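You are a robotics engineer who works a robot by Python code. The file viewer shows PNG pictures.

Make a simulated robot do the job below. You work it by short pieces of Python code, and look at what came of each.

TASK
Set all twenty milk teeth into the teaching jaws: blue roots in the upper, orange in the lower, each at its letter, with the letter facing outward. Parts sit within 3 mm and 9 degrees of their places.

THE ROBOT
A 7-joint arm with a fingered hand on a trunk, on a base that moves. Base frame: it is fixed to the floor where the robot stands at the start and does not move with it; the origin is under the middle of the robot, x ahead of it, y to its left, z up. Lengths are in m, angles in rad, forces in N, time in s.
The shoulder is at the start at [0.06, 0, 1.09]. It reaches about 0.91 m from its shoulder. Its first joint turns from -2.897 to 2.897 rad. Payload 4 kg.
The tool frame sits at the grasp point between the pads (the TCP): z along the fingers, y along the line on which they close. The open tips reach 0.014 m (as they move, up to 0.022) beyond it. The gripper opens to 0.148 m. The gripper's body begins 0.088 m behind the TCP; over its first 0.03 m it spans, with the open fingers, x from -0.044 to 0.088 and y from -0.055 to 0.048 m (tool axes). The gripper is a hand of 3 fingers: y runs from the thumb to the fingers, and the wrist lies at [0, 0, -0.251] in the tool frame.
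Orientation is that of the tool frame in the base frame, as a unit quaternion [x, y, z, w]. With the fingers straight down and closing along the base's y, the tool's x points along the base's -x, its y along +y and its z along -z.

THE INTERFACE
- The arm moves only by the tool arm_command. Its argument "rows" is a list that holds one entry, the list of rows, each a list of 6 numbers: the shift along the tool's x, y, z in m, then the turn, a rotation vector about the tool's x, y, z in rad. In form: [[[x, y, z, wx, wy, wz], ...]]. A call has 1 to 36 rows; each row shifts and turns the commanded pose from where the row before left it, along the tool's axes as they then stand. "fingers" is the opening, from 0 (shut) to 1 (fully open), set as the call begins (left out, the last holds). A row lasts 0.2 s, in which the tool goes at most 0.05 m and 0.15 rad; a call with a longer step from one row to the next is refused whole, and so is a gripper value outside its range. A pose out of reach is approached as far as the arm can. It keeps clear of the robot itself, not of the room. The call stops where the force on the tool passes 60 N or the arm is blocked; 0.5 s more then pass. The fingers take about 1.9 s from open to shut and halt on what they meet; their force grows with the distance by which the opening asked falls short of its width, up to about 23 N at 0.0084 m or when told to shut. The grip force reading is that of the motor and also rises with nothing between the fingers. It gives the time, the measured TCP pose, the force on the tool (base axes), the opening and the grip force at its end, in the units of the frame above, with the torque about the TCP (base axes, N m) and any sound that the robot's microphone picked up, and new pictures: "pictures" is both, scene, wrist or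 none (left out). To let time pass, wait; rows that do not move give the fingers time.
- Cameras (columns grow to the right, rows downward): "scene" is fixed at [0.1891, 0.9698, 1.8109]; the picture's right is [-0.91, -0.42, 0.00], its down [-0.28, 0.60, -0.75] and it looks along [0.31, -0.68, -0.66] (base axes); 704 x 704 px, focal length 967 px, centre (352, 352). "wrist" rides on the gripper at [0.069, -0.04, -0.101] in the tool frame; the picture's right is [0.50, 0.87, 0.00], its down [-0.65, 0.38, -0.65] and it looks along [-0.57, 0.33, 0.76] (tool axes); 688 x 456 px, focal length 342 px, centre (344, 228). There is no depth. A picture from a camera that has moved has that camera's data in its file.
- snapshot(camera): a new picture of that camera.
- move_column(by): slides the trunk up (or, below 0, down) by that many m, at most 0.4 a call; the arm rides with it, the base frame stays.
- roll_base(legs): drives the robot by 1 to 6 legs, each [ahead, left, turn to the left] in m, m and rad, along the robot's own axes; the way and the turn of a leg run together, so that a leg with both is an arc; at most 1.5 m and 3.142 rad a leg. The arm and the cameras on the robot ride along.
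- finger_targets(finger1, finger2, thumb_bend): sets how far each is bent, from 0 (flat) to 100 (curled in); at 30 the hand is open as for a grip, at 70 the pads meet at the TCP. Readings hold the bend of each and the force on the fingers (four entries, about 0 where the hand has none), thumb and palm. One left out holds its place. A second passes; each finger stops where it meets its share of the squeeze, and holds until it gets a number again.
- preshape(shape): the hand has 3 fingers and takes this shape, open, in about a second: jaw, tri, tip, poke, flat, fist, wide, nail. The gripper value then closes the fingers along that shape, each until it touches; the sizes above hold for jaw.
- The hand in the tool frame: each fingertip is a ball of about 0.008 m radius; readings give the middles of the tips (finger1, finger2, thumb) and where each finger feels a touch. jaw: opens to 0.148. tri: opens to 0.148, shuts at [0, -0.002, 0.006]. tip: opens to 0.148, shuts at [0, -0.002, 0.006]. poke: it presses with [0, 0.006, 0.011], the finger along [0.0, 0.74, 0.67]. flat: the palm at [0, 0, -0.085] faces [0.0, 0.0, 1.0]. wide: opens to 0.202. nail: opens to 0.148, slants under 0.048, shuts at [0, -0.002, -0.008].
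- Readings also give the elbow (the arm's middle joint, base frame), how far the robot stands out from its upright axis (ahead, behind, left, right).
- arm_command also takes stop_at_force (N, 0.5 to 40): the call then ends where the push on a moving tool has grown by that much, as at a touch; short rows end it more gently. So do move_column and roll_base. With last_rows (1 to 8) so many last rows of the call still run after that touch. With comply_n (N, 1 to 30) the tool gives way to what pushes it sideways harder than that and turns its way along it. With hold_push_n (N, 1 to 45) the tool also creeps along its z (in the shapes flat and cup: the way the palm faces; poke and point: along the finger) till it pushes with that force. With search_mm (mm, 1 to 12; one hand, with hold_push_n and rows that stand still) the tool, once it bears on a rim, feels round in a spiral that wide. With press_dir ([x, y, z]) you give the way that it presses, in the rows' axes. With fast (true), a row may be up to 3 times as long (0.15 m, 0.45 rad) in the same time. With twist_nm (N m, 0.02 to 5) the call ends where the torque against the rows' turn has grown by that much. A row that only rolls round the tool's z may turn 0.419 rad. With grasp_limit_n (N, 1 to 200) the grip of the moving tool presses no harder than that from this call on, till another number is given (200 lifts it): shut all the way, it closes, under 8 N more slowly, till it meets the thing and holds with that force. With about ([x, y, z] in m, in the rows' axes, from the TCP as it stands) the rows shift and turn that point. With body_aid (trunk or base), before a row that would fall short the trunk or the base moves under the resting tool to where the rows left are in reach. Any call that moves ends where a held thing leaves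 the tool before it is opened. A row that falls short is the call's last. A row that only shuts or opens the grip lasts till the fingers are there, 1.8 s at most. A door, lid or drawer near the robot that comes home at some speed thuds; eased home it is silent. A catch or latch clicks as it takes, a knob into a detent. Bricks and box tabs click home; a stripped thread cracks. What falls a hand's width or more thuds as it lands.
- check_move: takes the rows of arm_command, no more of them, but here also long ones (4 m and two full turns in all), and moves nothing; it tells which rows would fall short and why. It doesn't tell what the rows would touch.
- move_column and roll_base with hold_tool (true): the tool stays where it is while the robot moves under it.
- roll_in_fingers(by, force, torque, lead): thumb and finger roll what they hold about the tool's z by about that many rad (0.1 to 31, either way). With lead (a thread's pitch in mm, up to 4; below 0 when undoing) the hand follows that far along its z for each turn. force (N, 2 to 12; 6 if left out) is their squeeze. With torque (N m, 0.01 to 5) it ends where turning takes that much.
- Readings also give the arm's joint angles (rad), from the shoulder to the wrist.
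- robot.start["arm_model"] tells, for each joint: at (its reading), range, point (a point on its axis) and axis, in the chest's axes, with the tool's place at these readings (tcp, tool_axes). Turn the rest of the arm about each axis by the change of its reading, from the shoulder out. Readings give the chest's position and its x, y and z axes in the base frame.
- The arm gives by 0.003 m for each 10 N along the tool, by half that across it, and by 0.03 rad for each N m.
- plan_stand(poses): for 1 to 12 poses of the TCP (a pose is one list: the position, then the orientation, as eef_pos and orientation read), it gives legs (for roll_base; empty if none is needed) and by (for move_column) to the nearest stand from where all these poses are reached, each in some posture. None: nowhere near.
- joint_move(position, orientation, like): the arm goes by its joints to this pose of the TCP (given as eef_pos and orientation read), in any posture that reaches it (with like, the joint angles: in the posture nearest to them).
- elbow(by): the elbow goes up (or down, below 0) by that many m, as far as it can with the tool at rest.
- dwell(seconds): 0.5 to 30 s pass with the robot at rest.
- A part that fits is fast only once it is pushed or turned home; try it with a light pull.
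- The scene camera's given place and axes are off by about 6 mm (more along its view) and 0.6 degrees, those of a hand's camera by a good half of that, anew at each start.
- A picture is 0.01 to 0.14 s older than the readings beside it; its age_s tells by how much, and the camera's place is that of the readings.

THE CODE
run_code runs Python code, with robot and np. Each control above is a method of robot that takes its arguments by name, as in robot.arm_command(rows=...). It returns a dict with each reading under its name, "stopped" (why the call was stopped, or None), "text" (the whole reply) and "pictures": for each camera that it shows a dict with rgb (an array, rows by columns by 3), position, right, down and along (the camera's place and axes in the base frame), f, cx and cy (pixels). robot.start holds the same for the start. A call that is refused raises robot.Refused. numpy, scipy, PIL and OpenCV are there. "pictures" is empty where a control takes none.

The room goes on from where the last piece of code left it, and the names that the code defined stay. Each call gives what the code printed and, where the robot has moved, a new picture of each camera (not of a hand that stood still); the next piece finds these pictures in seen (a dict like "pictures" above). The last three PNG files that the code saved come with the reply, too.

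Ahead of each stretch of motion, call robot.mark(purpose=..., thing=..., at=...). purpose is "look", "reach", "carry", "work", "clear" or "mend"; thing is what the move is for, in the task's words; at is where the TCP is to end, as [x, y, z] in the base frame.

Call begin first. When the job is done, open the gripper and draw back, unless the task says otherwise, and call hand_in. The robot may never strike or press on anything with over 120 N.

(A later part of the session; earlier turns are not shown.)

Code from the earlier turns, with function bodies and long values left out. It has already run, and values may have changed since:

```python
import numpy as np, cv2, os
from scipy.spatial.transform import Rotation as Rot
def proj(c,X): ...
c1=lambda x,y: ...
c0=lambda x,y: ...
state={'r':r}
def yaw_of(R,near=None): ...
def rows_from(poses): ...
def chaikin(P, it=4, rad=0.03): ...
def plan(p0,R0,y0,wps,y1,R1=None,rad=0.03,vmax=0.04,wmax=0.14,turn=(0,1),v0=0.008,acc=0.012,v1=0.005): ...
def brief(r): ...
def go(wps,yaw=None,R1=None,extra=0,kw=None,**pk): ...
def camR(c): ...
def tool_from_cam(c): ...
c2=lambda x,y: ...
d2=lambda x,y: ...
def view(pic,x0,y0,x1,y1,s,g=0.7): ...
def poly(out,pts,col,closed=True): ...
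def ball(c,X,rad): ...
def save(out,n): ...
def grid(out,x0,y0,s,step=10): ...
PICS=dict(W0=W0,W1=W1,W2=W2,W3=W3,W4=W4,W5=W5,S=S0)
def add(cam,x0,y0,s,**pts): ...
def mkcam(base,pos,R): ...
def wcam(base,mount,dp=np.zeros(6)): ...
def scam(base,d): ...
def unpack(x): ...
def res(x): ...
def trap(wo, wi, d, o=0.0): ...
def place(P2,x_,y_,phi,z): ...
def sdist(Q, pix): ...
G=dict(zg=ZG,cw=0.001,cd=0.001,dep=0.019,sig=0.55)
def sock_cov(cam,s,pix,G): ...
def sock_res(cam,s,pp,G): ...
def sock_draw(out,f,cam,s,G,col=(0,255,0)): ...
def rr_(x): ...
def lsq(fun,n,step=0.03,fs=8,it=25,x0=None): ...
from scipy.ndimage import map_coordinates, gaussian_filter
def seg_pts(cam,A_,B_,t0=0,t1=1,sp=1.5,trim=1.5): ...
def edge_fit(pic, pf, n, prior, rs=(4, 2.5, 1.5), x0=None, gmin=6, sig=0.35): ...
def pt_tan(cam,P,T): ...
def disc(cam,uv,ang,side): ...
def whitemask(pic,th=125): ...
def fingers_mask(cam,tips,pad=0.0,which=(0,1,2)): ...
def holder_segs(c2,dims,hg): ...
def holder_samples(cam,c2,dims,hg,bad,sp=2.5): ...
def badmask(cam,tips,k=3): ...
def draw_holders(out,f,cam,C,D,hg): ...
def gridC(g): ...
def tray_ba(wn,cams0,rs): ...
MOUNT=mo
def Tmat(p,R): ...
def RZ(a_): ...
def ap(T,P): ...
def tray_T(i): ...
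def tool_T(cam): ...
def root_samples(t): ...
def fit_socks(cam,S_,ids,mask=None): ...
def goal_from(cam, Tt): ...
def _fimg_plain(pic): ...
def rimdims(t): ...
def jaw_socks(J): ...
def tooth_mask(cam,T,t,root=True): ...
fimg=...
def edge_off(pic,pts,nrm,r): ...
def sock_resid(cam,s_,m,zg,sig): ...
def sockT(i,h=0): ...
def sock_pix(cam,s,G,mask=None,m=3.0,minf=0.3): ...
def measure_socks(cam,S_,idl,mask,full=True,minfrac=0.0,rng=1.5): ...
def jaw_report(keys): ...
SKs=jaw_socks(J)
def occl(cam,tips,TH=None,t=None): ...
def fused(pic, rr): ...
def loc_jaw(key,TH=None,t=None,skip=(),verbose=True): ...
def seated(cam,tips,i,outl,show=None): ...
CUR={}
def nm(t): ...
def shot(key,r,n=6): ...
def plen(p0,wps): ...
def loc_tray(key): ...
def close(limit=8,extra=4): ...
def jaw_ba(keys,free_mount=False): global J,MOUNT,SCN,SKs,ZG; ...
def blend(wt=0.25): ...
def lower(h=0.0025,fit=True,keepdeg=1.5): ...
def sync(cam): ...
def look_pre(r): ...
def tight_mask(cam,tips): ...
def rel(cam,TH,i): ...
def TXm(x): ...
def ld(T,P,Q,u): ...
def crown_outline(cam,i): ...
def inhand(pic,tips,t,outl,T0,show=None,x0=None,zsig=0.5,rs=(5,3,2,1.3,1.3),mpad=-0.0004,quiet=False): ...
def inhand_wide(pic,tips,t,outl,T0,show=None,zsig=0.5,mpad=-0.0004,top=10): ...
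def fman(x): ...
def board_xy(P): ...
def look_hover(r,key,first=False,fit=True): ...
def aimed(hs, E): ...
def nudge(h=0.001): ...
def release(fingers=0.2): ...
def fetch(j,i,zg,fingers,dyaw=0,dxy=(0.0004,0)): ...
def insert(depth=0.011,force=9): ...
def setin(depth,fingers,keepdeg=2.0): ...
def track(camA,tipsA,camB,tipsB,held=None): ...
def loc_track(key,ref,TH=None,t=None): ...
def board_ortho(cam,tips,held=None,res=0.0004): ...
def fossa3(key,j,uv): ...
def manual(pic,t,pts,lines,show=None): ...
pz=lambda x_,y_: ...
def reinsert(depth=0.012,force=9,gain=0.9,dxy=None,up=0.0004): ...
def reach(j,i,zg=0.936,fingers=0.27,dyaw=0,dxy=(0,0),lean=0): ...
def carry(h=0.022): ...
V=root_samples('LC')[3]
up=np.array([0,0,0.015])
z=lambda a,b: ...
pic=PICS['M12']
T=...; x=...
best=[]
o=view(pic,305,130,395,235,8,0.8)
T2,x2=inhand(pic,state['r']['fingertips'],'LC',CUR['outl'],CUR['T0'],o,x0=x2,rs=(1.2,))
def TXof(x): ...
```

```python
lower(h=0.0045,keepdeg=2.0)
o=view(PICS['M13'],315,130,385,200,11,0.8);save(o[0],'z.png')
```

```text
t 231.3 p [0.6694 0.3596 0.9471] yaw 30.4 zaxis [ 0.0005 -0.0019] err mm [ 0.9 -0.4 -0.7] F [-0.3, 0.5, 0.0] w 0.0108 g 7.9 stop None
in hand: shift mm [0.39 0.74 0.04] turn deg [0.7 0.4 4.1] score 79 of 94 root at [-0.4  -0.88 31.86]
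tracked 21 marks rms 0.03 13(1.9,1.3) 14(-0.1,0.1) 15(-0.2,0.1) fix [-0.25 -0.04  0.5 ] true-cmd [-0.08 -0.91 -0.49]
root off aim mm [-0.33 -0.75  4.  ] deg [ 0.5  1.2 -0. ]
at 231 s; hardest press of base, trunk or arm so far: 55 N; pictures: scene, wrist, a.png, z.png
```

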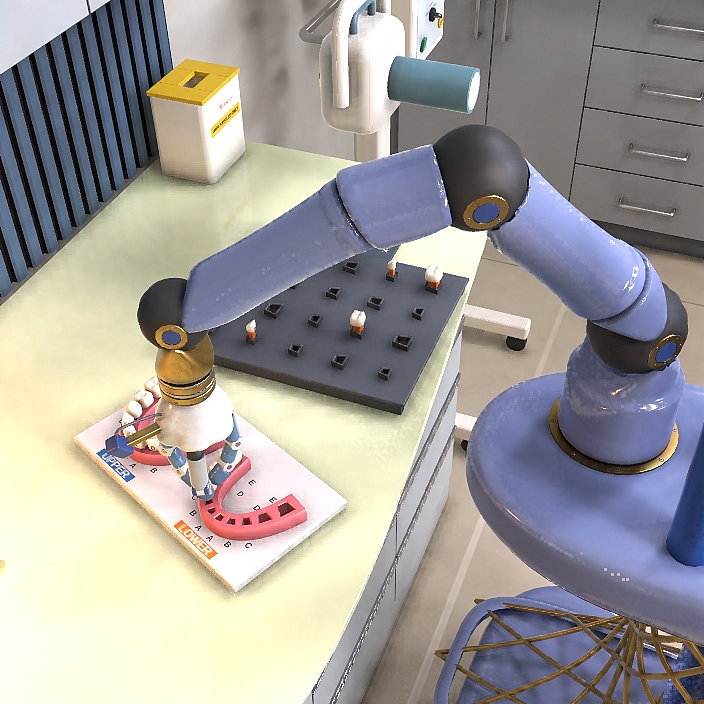

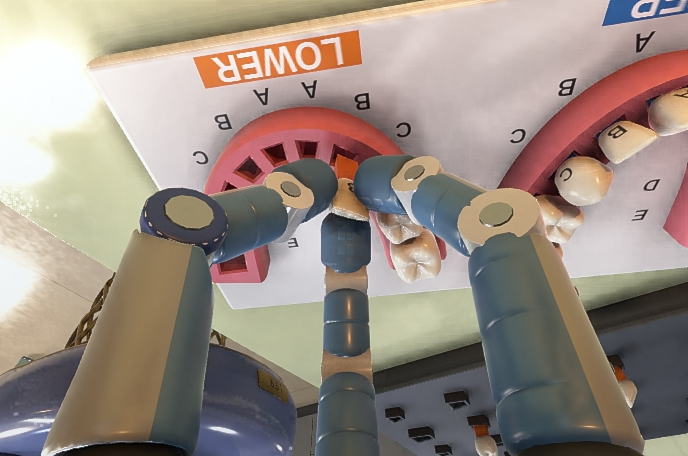

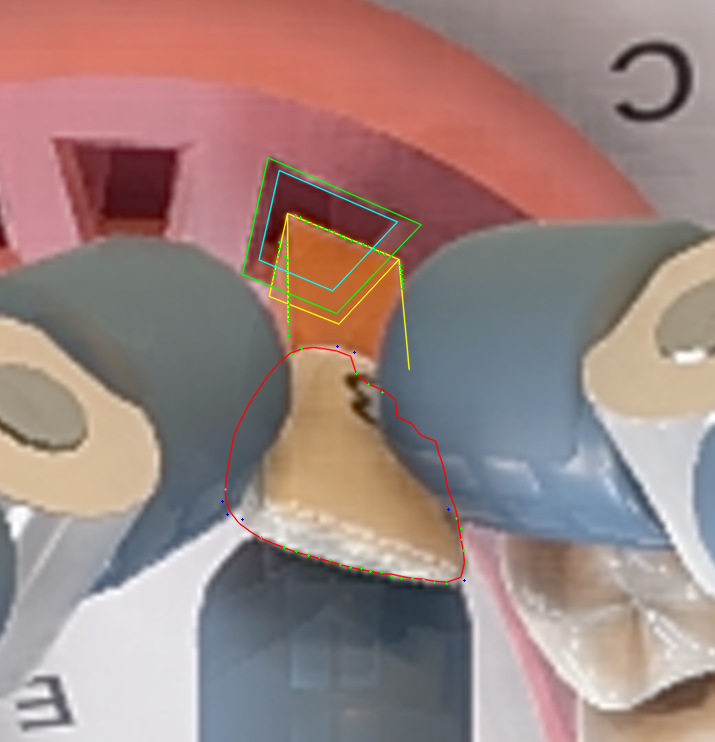

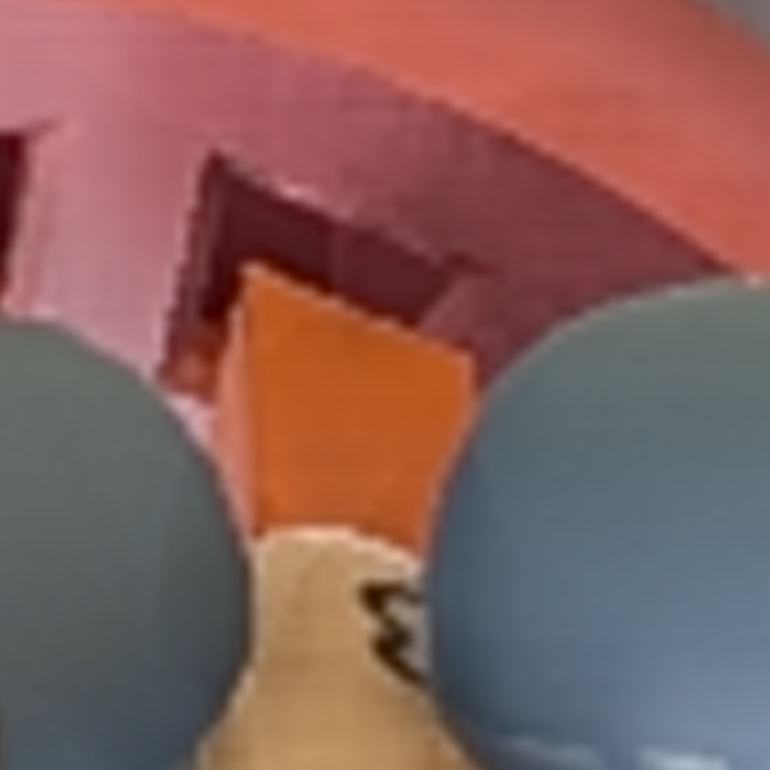

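```python
blend(0.5)
if insert(0.008): release(0.18)
```

```text
root off aim mm [-0.15 -0.65  4.05] deg [ 0.5  1.2 -0. ]
t 232.7 p [0.6687 0.3596 0.9354] yaw 30.4 zaxis [ 0.0005 -0.0019] err mm [ 0.5 -0.1  0.1] F [-0.3, -0.5, 0.4] w 0.0108 g 8.2 stop None
 forces [7.9, 7.5, 0.1, 0.0, 6.0, 0.0]
t 234.0 p [0.6688 0.3595 0.9356] yaw 30.4 zaxis [ 0.0005 -0.0019] err mm [ 0.6 -0.2  0.3] F [0.3, -0.9, 0.1] w 0.0269 g 0.0 stop None
tracked 20 marks rms 0.05  fix [0.56 0.37 0.15] true-cmd [ 0.17 -0.65  0.54]
seated 13: root depth mm 18.9 xy [0.  0.1] deg [-0.3 -0.1 -1.8] score 53 of 60
at 234 s; hardest press of base, trunk or arm so far: 55 N; pictures: scene, wrist, a.png
```

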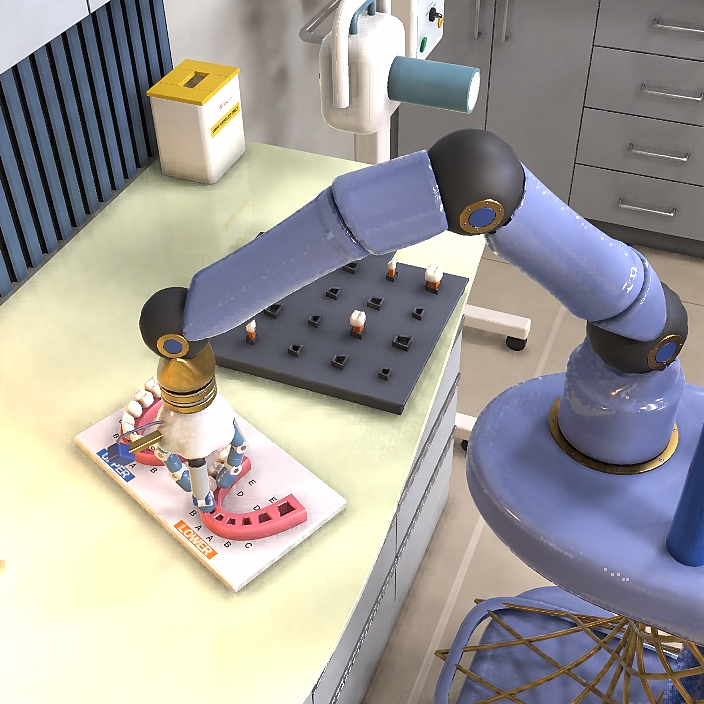

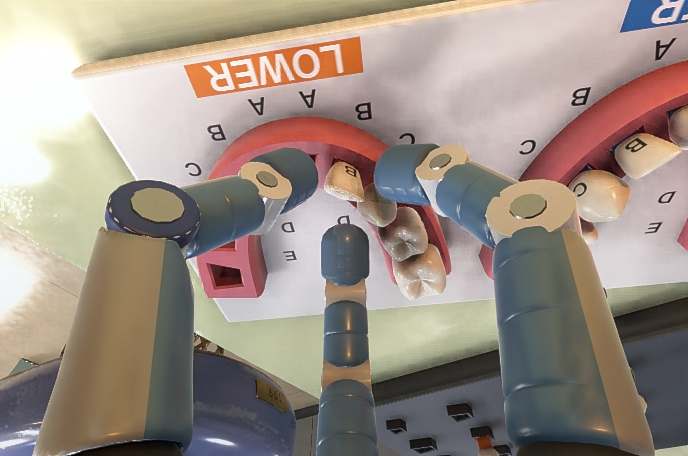

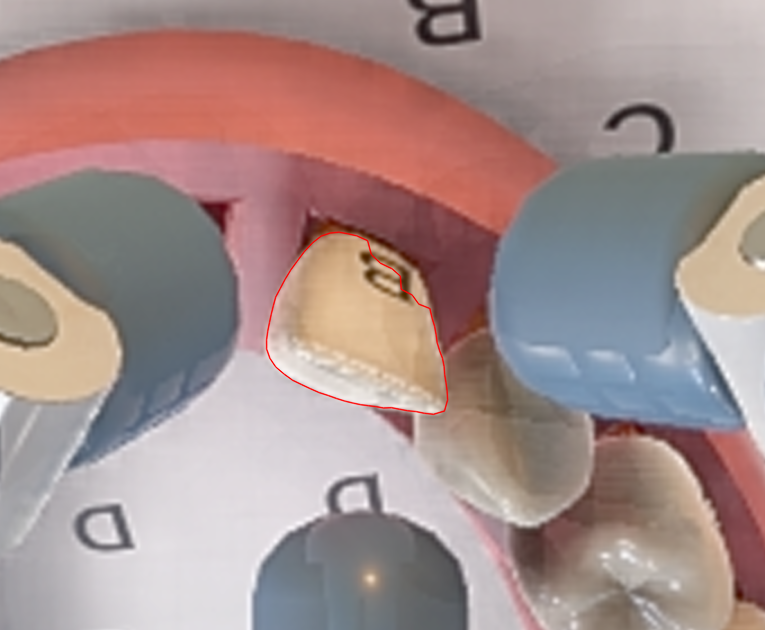

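```python
fetch(16,14,0.9332,0.19,dxy=(0.0002,0.0005))
```

```text
t 239.3 p [0.7648 0.0705 0.9346] yaw 181.7 zaxis [-0.002  0.002] err mm [-0.9 -0.9  1.4] F [0.1, -0.1, -0.6] w 0.0295 g 0.0 stop None
 chest [0.1915, 0.0615, 1.0907]
tray fix [ 0.27 -0.55  0.72  0.37  0.35 -1.18] true-cmd [-0.56 -0.97  1.19] score 217 of 280
hand - target mm [-0.56 -0.97  1.19] tips [[0.019, 0.011, 0.0057], [-0.0195, 0.0105, 0.0064], [0.0001, -0.0224, 0.0062]]
t 240.8 p [0.7646 0.0727 0.9329] yaw 181.7 zaxis [-0.002  0.002] err mm [-0.8  1.  -0.3] F [0.5, 0.8, 0.6] w 0.0091 g 7.9 stop None
 forces [7.0, 7.3, 0.0, 0.0, 6.3, 0.0] tips [[0.0095, 0.006, 0.006], [-0.0111, 0.0051, 0.0061], [-0.0004, -0.0122, 0.0058]] touch [[0.0051, 0.0034, 0.0048], [-0.0056, 0.0009, 0.0064], [0.0001, -0.0076, 0.0038]]
t 245.7 p [0.6567 0.3742 0.9624] yaw 57.7 zaxis [0.0025 0.0037] err mm [ 0.4  2.4 -2.3] F [-0.4, -0.6, 0.2] w 0.0096 g 7.7 stop None
  next best by 3: [-1.   0.6  0.1 -0.3  1.8  1.8]
in hand: shift mm [-1.25  0.83 -0.02] turn deg [-0.9  1.4  0.7] score 61 of 88 root at [-2.53 -0.2  31.3 ]
jaw fix [ 0.02 -0.74  0.71 -0.17  0.18  0.09] true-cmd [ 0.74  1.37 -1.61] 14(-0.0,-0.0) 15(0.1,-0.0) 16(-0.2,0.1) 17(0.2,0.1)
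 target socket seen at [ 0.   -0.02  0.33] part 0.95
root off aim mm [-0.11  0.66 20.37] deg [-0.8  1.2  1.1]
at 246 s; hardest press of base, trunk or arm so far: 55 N; pictures: scene, wrist, pre.png, a.png
```

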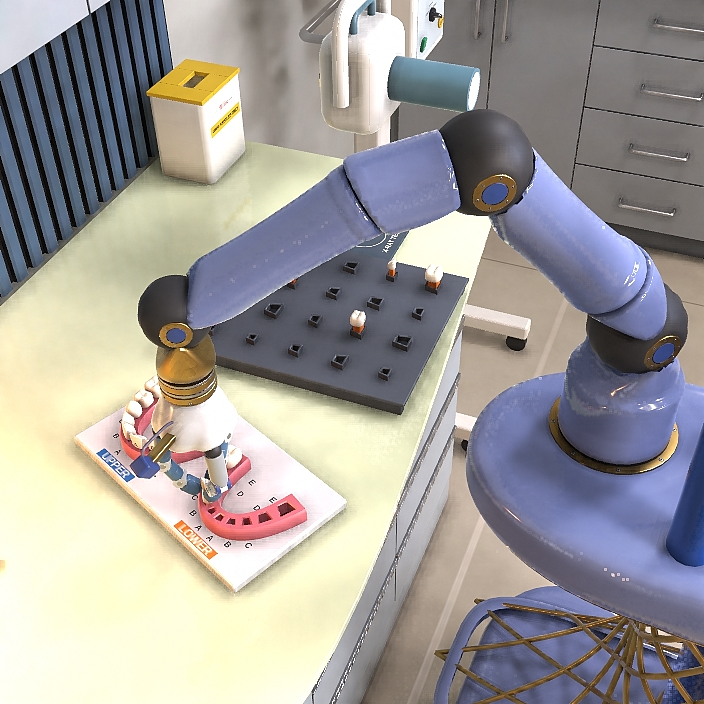

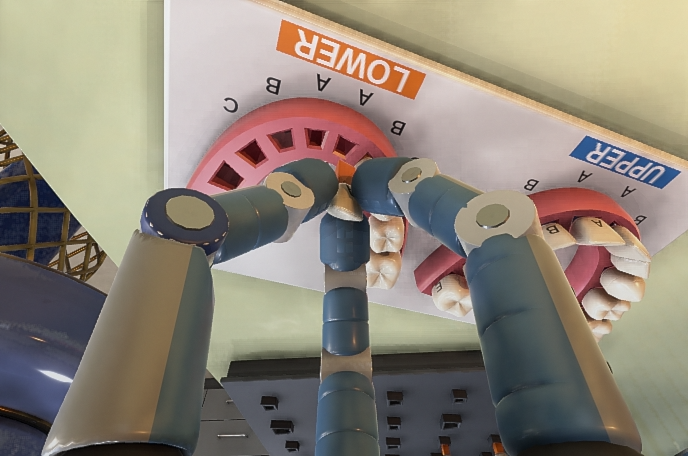

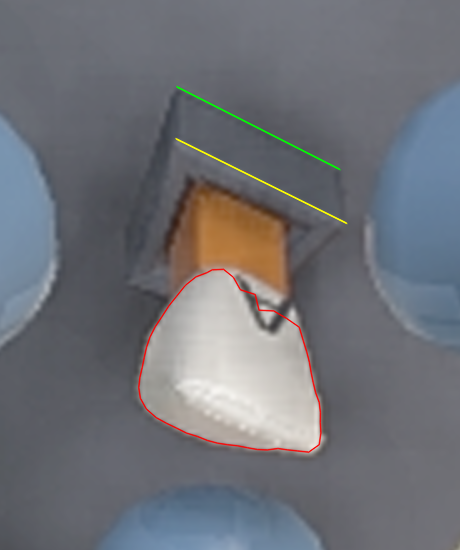

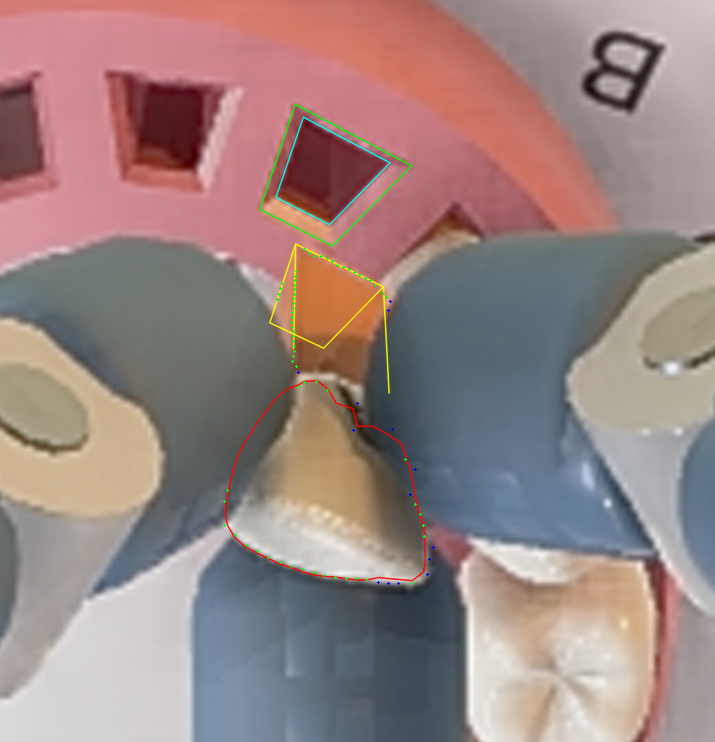

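```python
lower(h=0.004,keepdeg=2.0)
o=view(PICS['M14'],315,130,385,200,11,0.8);save(o[0],'z.png')
```

```text
t 247.1 p [0.6584 0.3739 0.9469] yaw 57.0 zaxis [0.0045 0.0001] err mm [0.8 0.8 0.2] F [-0.8, 0.7, -0.6] w 0.0096 g 7.7 stop None
in hand: shift mm [-1.25  0.82  0.07] turn deg [-0.4  0.7  0.9] score 55 of 89 root at [-2.19 -0.42 31.22]
tracked 30 marks rms 0.03 15(0.0,0.1) fix [-0.7   0.21  0.67] true-cmd [-0.4   0.65  0.84]
root off aim mm [0.34 0.63 4.85] deg [-1.   1.5  0.3]
at 247 s; hardest press of base, trunk or arm so far: 55 N; pictures: scene, wrist, a.png, z.png
```

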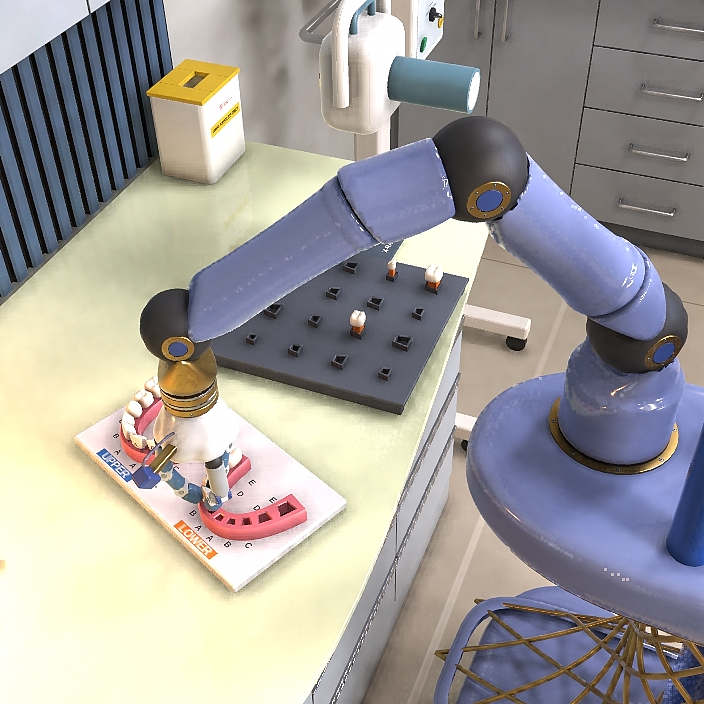

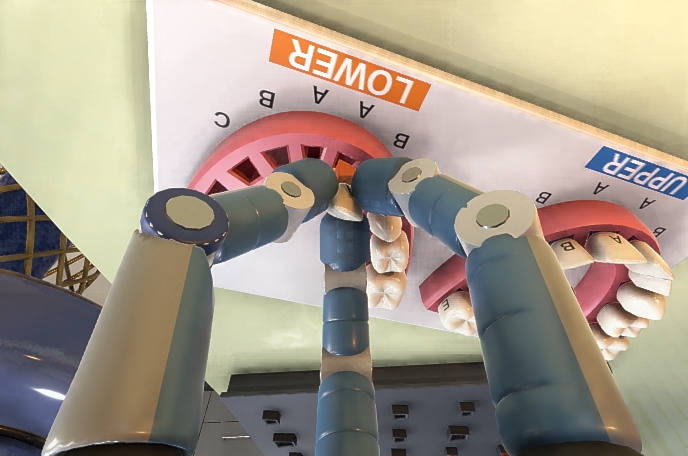

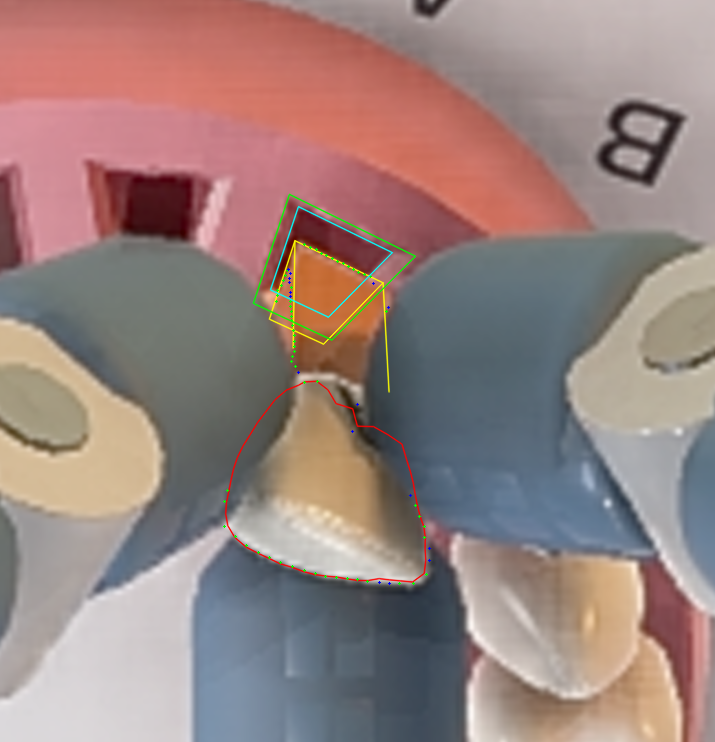

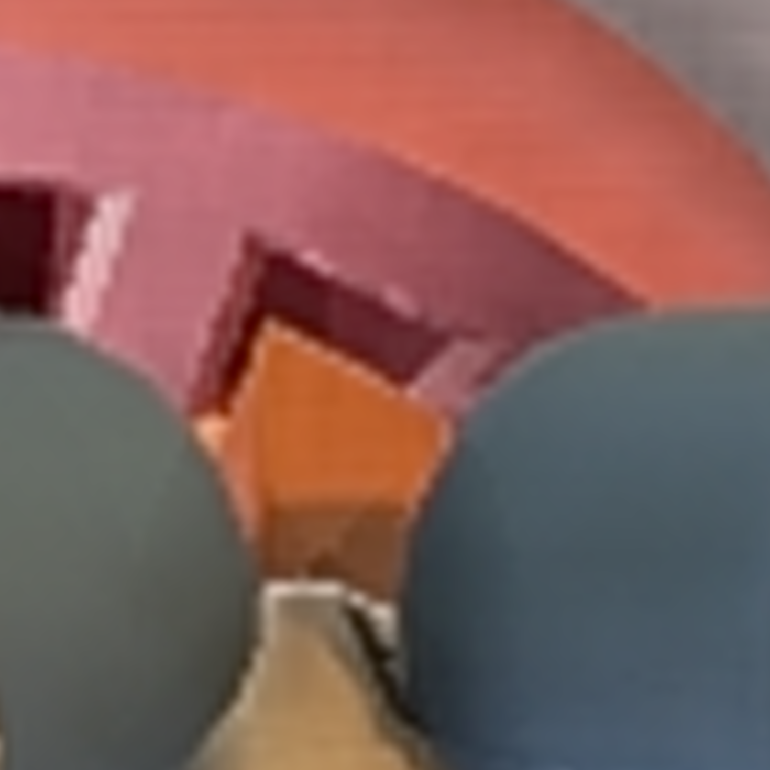

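```python
from scipy.ndimage import map_coordinates
def edge_line(pic,a,b,hw=2.0,n=14):
    a,b=np.array(a,float),np.array(b,float);I=gaussian_filter(fimg(pic),(0.5,0.5,0));t=(b-a)/np.linalg.norm(b-a);nn=np.array([-t[1],t[0]]);ss=np.arange(-hw,hw+0.01,0.1);out=[]
    for g in np.linspace(0.12,0.85,n):
        p=a+(b-a)*g;q=p+ss[:,None]*nn;pr=np.stack([map_coordinates(I[...,c],[q[:,1]-0.5,q[:,0]-0.5],order=3) for c in range(3)],1)
        gr=np.linalg.norm(np.gradient(pr,axis=0),axis=1);out.append((g*np.linalg.norm(b-a),ss[gr.argmax()],gr.max()*10))
    out=np.array(out);c=np.polyfit(out[:,0],out[:,1],1,w=out[:,2]);print(out[:,1].round(1),out[:,2].round(0),'angle %.1f deg, offset %.2f'%(np.degrees(c[0]),np.polyval(c,out[:,0].mean())));return c
V=root_samples('LA')[3]
for k in ['H14','M14']:
    cam=wcam(PICS[k],MOUNT);u=proj(cam,ap(tool_T(cam)@CUR['TH'],V));print(u.round(1));edge_line(PICS[k],u[1],u[0]);edge_line(PICS[k],u[1],u[1]+0.65*(u[2]-u[1]),hw=1.2,n=8)
o=view(PICS['H14'],315,130,385,200,11,0.8);save(o[0],'z.png')
```

```text
[[354.7 167.1]
 [338.8 159.4]
 [334.1 173.7]
 [343.9 178.3]]
[0.2 0.3 0.3 0.5 0.6 0.6 0.6 0.6 0.6 0.7 0.6 0.8 0.8 0.9] [48. 53. 45. 46. 40. 46. 46. 50. 47. 45. 48. 45. 43. 41.] angle 2.6 deg, offset 0.57
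[-0.8 -1.  -1.2 -1.2 -1.2 -1.2  0.1  0.1] [40. 54. 53. 44. 37. 32. 37. 54.] angle 9.2 deg, offset -0.75
[[354.7 167.1]
 [338.8 159.4]
 [334.1 173.7]
 [343.9 178.3]]
[-0.7 -0.8 -0.7 -0.7 -0.6 -0.6 -0.6 -0.6 -0.7 -0.5 -0.4 -0.2 -0.6  0.4] [100. 110.  96. 106.  86.  89.  82.  92.  90.  83.  79.  81.  59.  52.] angle 2.4 deg, offset -0.54
[ 0.   0.  -0.1 -0.1  0.1  0.1  0.3  0.2] [ 99. 114. 117. 102. 111.  91.  82.  70.] angle 2.4 deg, offset 0.05
at 247 s; hardest press of base, trunk or arm so far: 55 N; pictures: z.png
```

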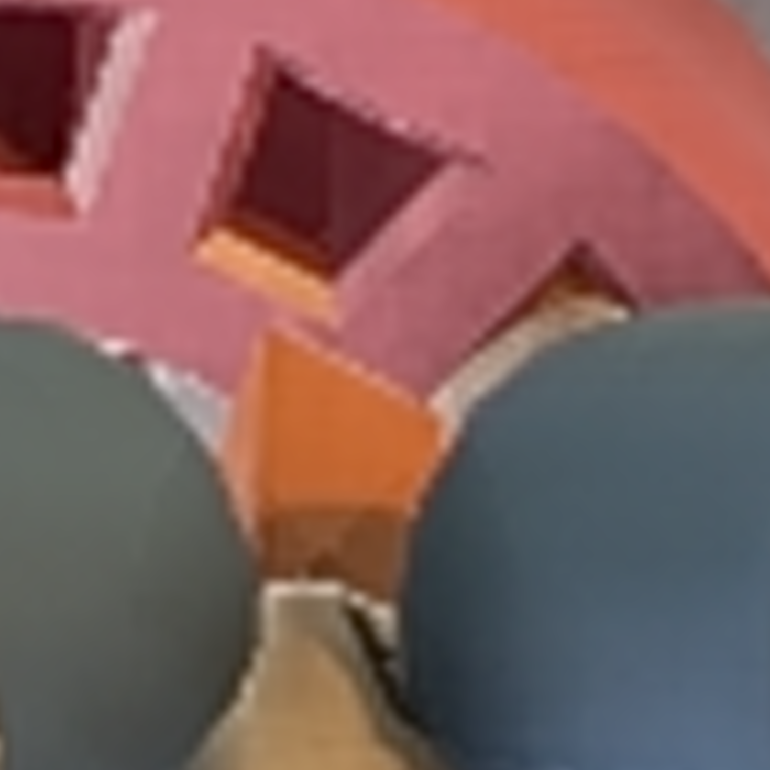

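```python
blend(0.6);CUR['TH']=CUR['TH2']=CUR['TH']@Tmat(np.zeros(3),RZ(np.radians(-2.0)));CUR['E']=rel(CUR['cam'],CUR['TH'],14)
if insert(0.0075): release(0.17)
```

```text
root off aim mm [0.54 0.77 4.9 ] deg [-1.   1.5  0.3]
root off aim mm [0.54 0.77 4.9 ] deg [-1.1  1.5 -1.7]
t 248.6 p [0.6588 0.3723 0.9368] yaw 58.4 zaxis [0.0035 0.002 ] err mm [ 1.2 -0.6  1.7] F [0.8, -1.2, 7.8] w 0.0116 g 8.3 stop None
 forces [7.3, 9.2, 0.0, 0.0, 7.9, 0.1]
t 250.6 p [0.6588 0.3725 0.937 ] yaw 58.4 zaxis [ 0.0027 -0.0008] err mm [ 1.2 -0.4  1.9] F [0.3, -0.1, 0.3] w 0.0247 g 0.0 stop None
tracked 27 marks rms 0.03  fix [-0.16  0.32  0.35] true-cmd [ 0.73 -0.54  2.15]
seated 14: root depth mm 19.1 xy [0.1 0. ] deg [-0.2  0.5 -1.4] score 44 of 51
at 251 s; hardest press of base, trunk or arm so far: 55 N; pictures: scene, wrist, a.png
```

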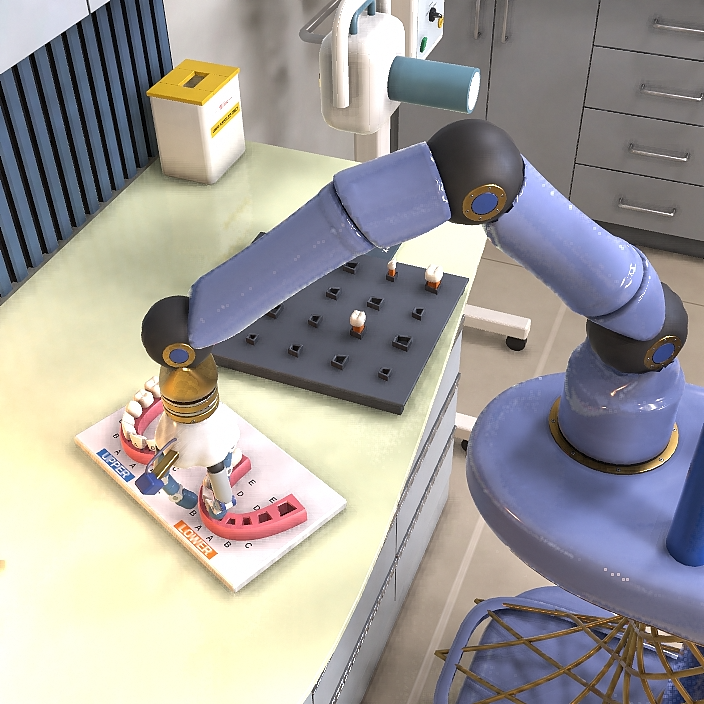

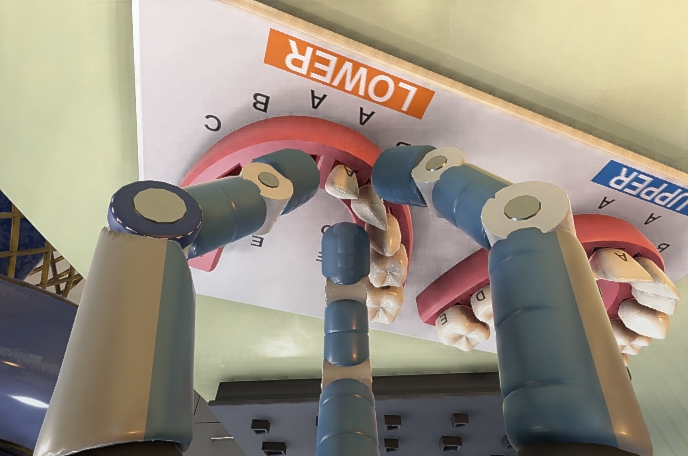

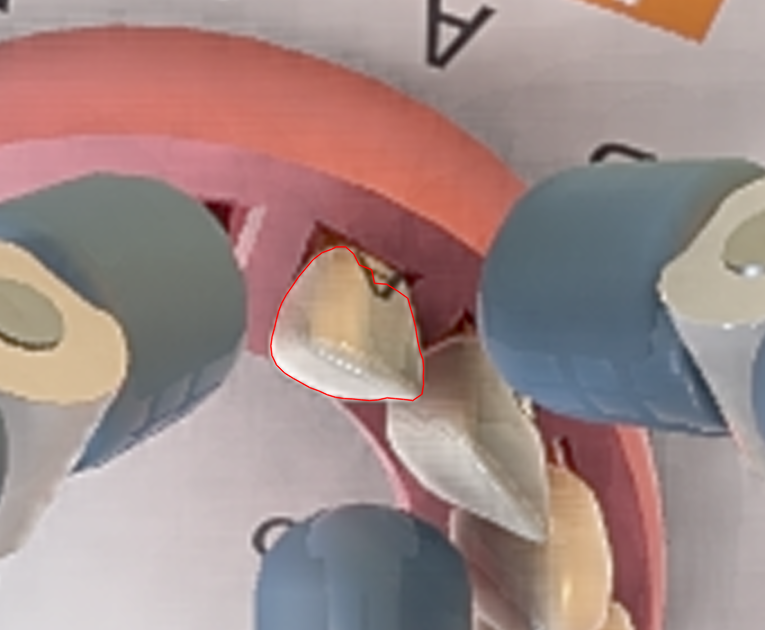

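```python
reach(3,15,zg=0.9338,fingers=0.19,dxy=(0.0,0.0005))
```

```text
t 255.2 p [ 0.6341 -0.1417  0.9305] yaw 181.9 zaxis [0. 0.] err mm [-4.1  1.9 -3.3] F [-0.8, 0.3, 0.1] w 0.0286 g 0.0 stop None
 chest [0.1914, 0.0614, 1.0909]
tray fix [ 0.82  0.11  0.07 -0.76 -1.28 -0.1 ] true-cmd [-2.91  1.85 -3.42] score 388 of 516
hand - target mm [-2.91  1.85 -3.42] tips [[0.0191, 0.0107, 0.0061], [-0.0191, 0.0112, 0.0063], [0.0003, -0.0222, 0.0062]]
at 255 s; hardest press of base, trunk or arm so far: 55 N; pictures: scene, wrist, a.png
```

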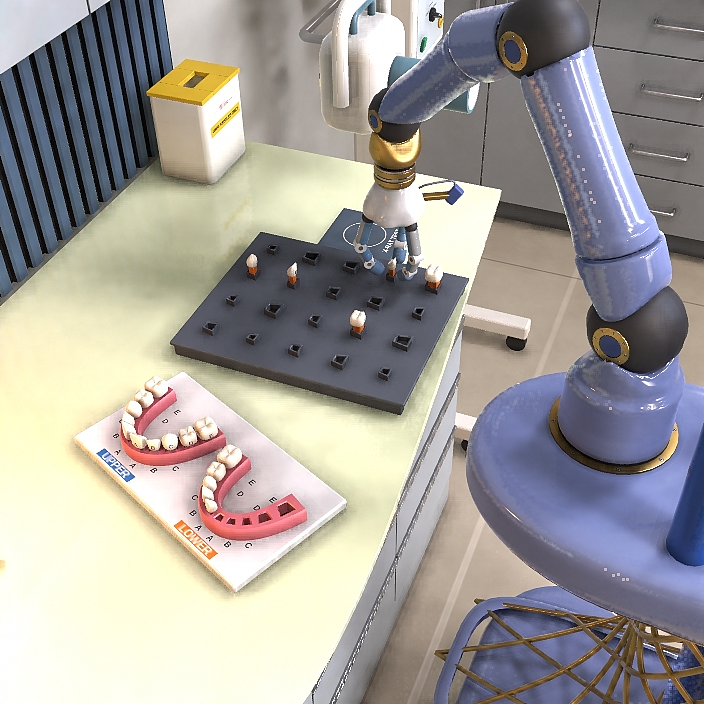

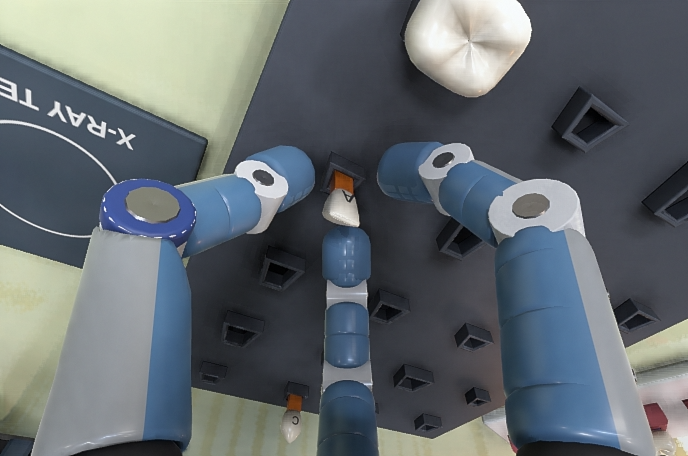

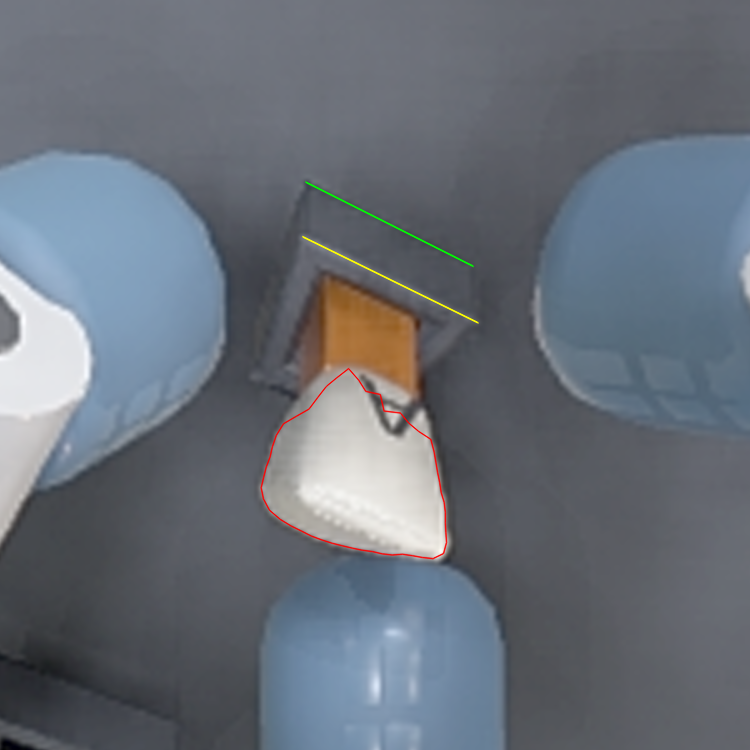

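```python
if close(): carry()
```

```text
t 256.6 p [ 0.6376 -0.142   0.9341] yaw 181.9 zaxis [0.002 0.   ] err mm [-0.3  1.3  0.3] F [-0.5, -0.4, 0.5] w 0.0102 g 7.3 stop None
 forces [7.3, 7.2, 0.0, 0.0, 5.5, 0.0] tips [[0.0106, 0.0053, 0.006], [-0.0113, 0.0063, 0.0052], [-0.0004, -0.013, 0.0044]] touch [[0.0039, 0.0035, 0.0064], [-0.008, 0.0028, 0.0063], [0.0002, -0.0067, 0.0039]]
t 261.5 p [0.6452 0.3755 0.9662] yaw 78.7 zaxis [-0.0015 -0.0013] err mm [ 2.6 -1.4  0.9] F [0.6, 0.0, 0.0] w 0.0101 g 8.3 stop None
  next best by 3: [-0.8  0.5  0.3  5.2 -4.  -0.3]
in hand: shift mm [-1.48  0.16  0.32] turn deg [ 6.1 -5.9 -0.7] score 68 of 98 root at [ 1.   -2.82 31.29]
jaw fix [-0.58 -0.16  0.72 -0.09  0.37  0.35] true-cmd [ 2.33 -2.06  1.6 ] 15(0.2,-0.0) 16(-0.2,0.0) 17(0.0,0.0) 18(-0.0,0.0) 19(-0.1,-0.1)
 target socket seen at [-0.08 -0.03  0.25] part 1.00
root off aim mm [-0.15  0.45 24.22] deg [ 6.1 -5.9 -0.8]
at 261 s; hardest press of base, trunk or arm so far: 55 N; pictures: scene, wrist, a.png
```

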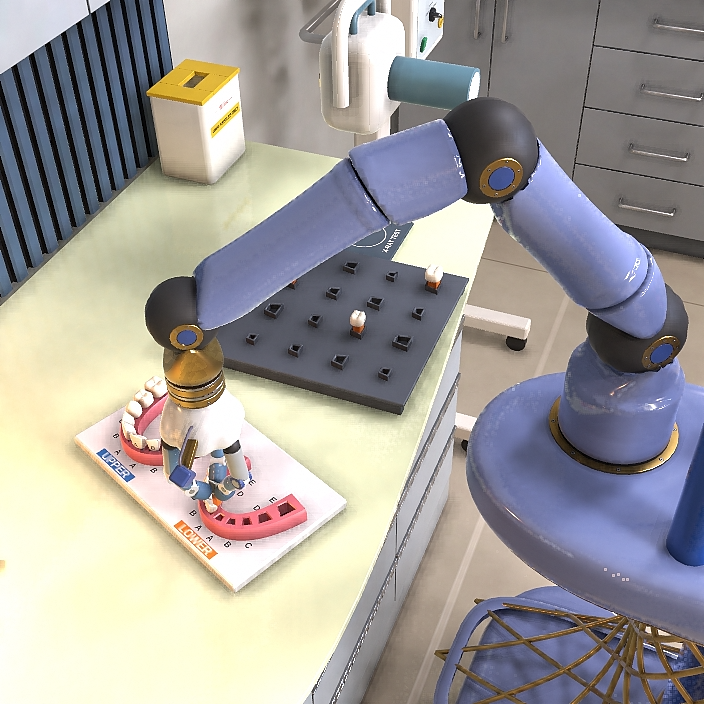

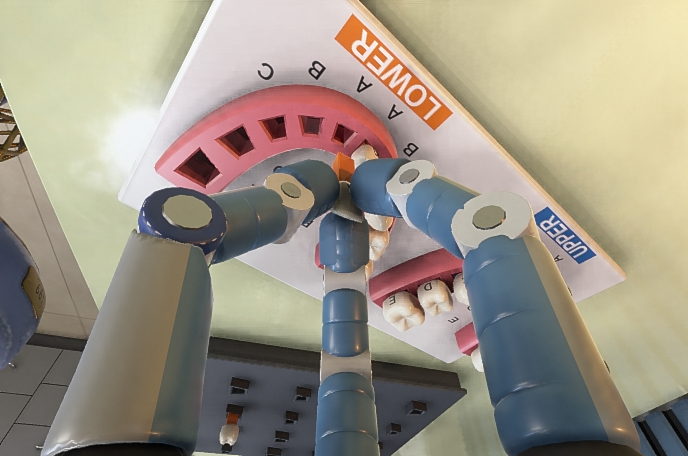

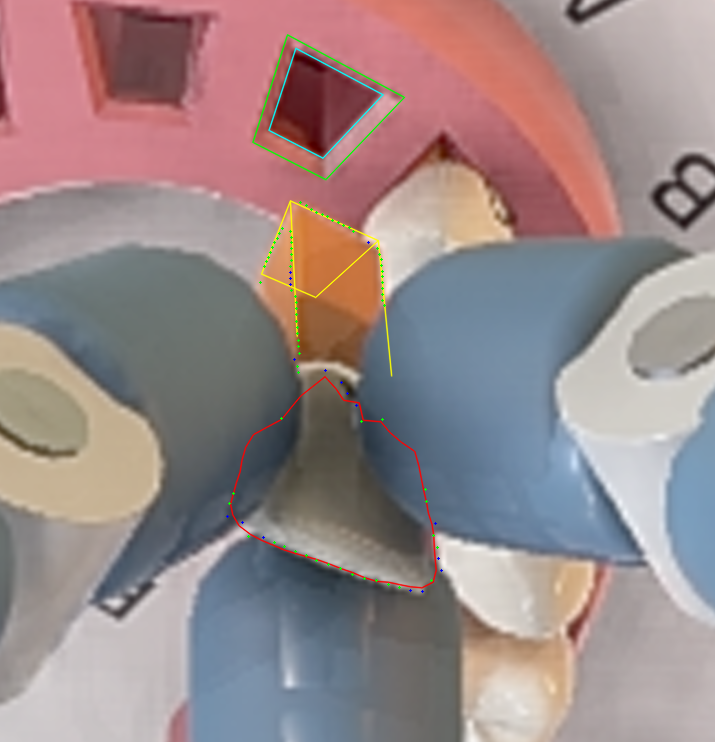

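```python
lower(h=0.0045,keepdeg=2.5)
o=view(PICS['M15'],315,130,385,200,11,0.8);save(o[0],'z.png')
```

```text
t 262.8 p [0.6449 0.3783 0.9469] yaw 79.5 zaxis [ 0.0645 -0.0866] err mm [ 1.5  0.6 -0.4] F [-0.6, 0.0, -0.3] w 0.0109 g 7.6 stop None
in hand: shift mm [-1.31  0.61  0.32] turn deg [ 5.3 -6.  -1.2] score 66 of 95 root at [ 1.27 -2.85 31.32]
tracked 13 marks rms 0.03 15(-0.1,0.4) 16(-0.0,0.7) 17(0.1,0.4) 18(0.1,0.3) fix [-0.47 -0.21 -0.8 ] true-cmd [ 0.88 -0.22 -1.57]
root off aim mm [ 0.1  -0.89  2.93] deg [ 1.6 -1.7  0.1]
at 263 s; hardest press of base, trunk or arm so far: 55 N; pictures: scene, wrist, a.png, z.png
```

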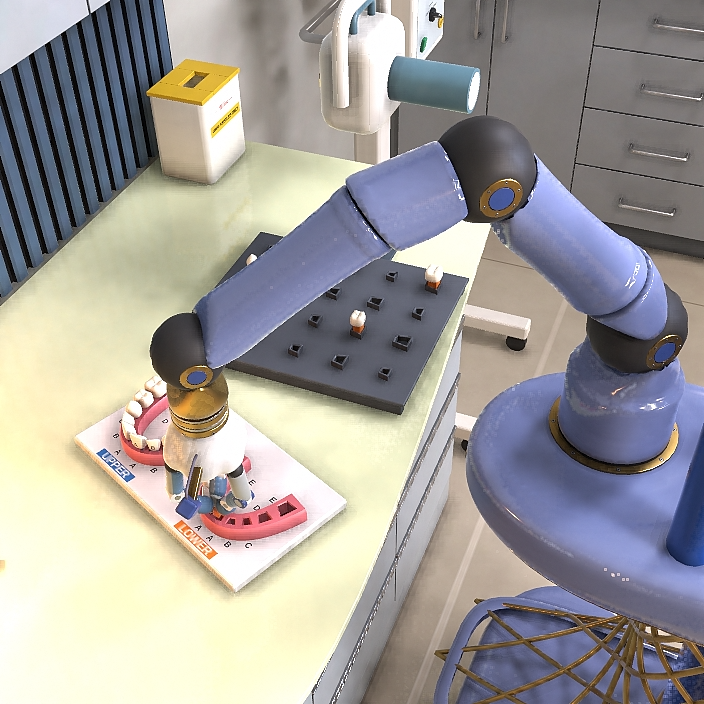

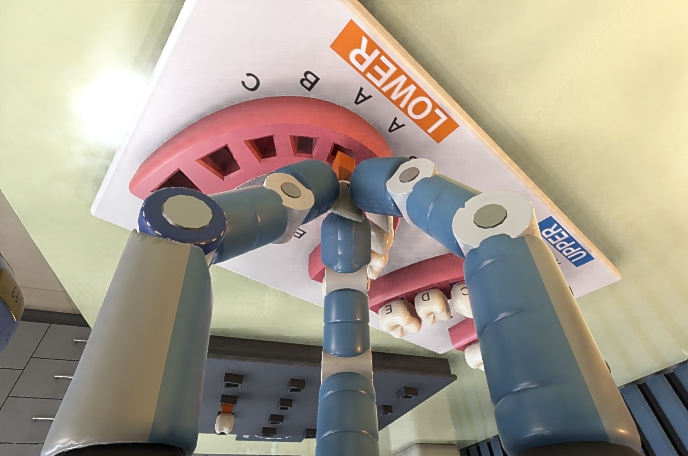

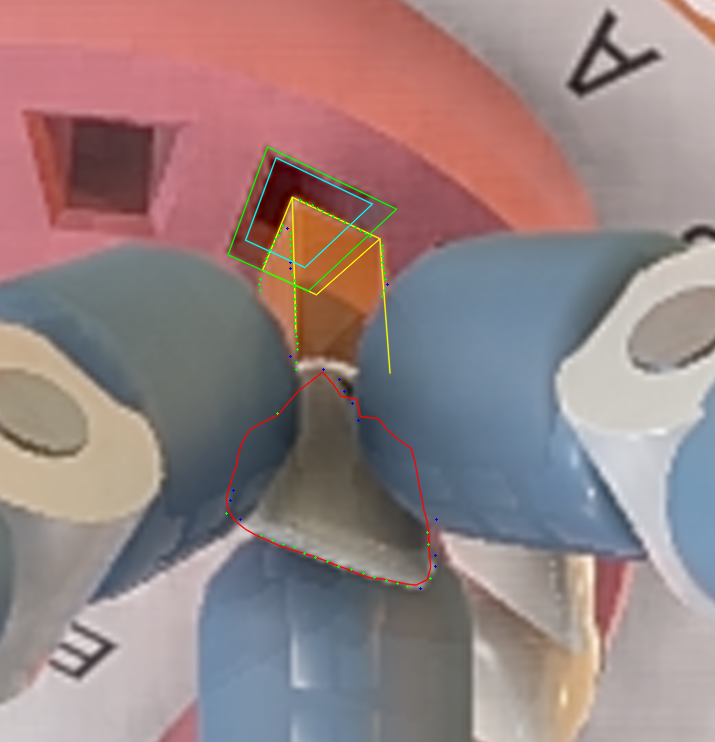

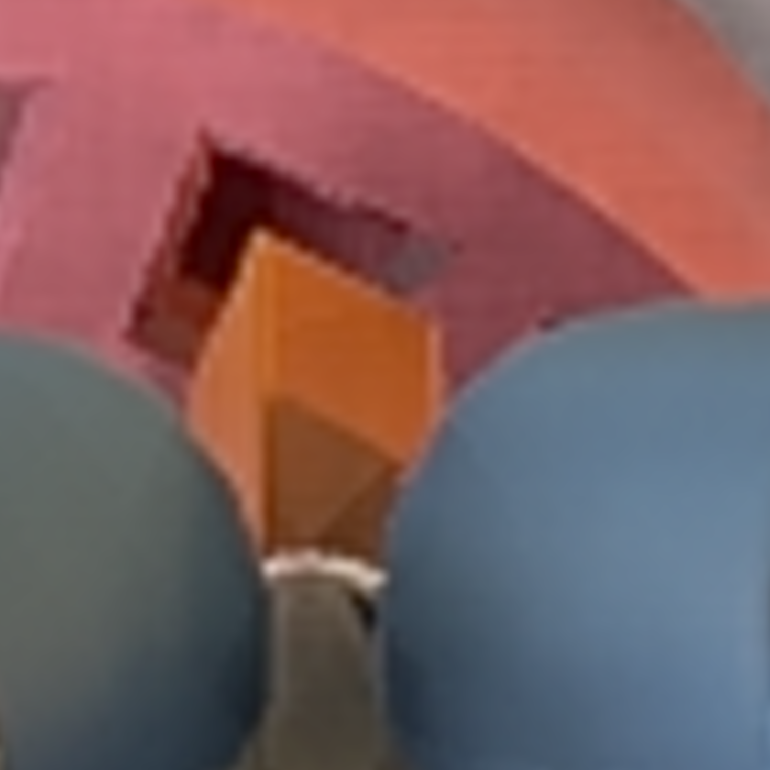

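```python
blend(0.6);CUR['TH']=CUR['TH2']=CUR['TH']@Tmat(np.zeros(3),RZ(np.radians(-2.2)));CUR['E']=rel(CUR['cam'],CUR['TH'],15)
if insert(0.007): release(0.17)
```

```text
root off aim mm [ 0.26 -0.87  2.89] deg [ 1.6 -1.7  0.1]
root off aim mm [ 0.26 -0.87  2.89] deg [ 1.7 -1.7 -2.1]
t 264.3 p [0.643  0.38   0.9366] yaw 81.9 zaxis [ 0.0678 -0.084 ] err mm [-0.3  2.6  0.8] F [0.3, -0.7, 0.4] w 0.0107 g 7.6 stop None
 forces [7.2, 8.0, 0.0, 0.0, 5.1, 0.0]
t 265.7 p [0.6432 0.38   0.9367] yaw 81.9 zaxis [ 0.0678 -0.084 ] err mm [-0.1  2.6  0.9] F [0.3, 0.1, -0.6] w 0.0256 g 0.0 stop None
tracked 11 marks rms 0.04  fix [-0.03 -0.47 -0.04] true-cmd [0.11 0.87 0.6 ]
seated 15: root depth mm 19.1 xy [0. 0.] deg [-0.1  0.  -0.6] score 34 of 44
at 266 s; hardest press of base, trunk or arm so far: 55 N; pictures: scene, wrist, a.png
```

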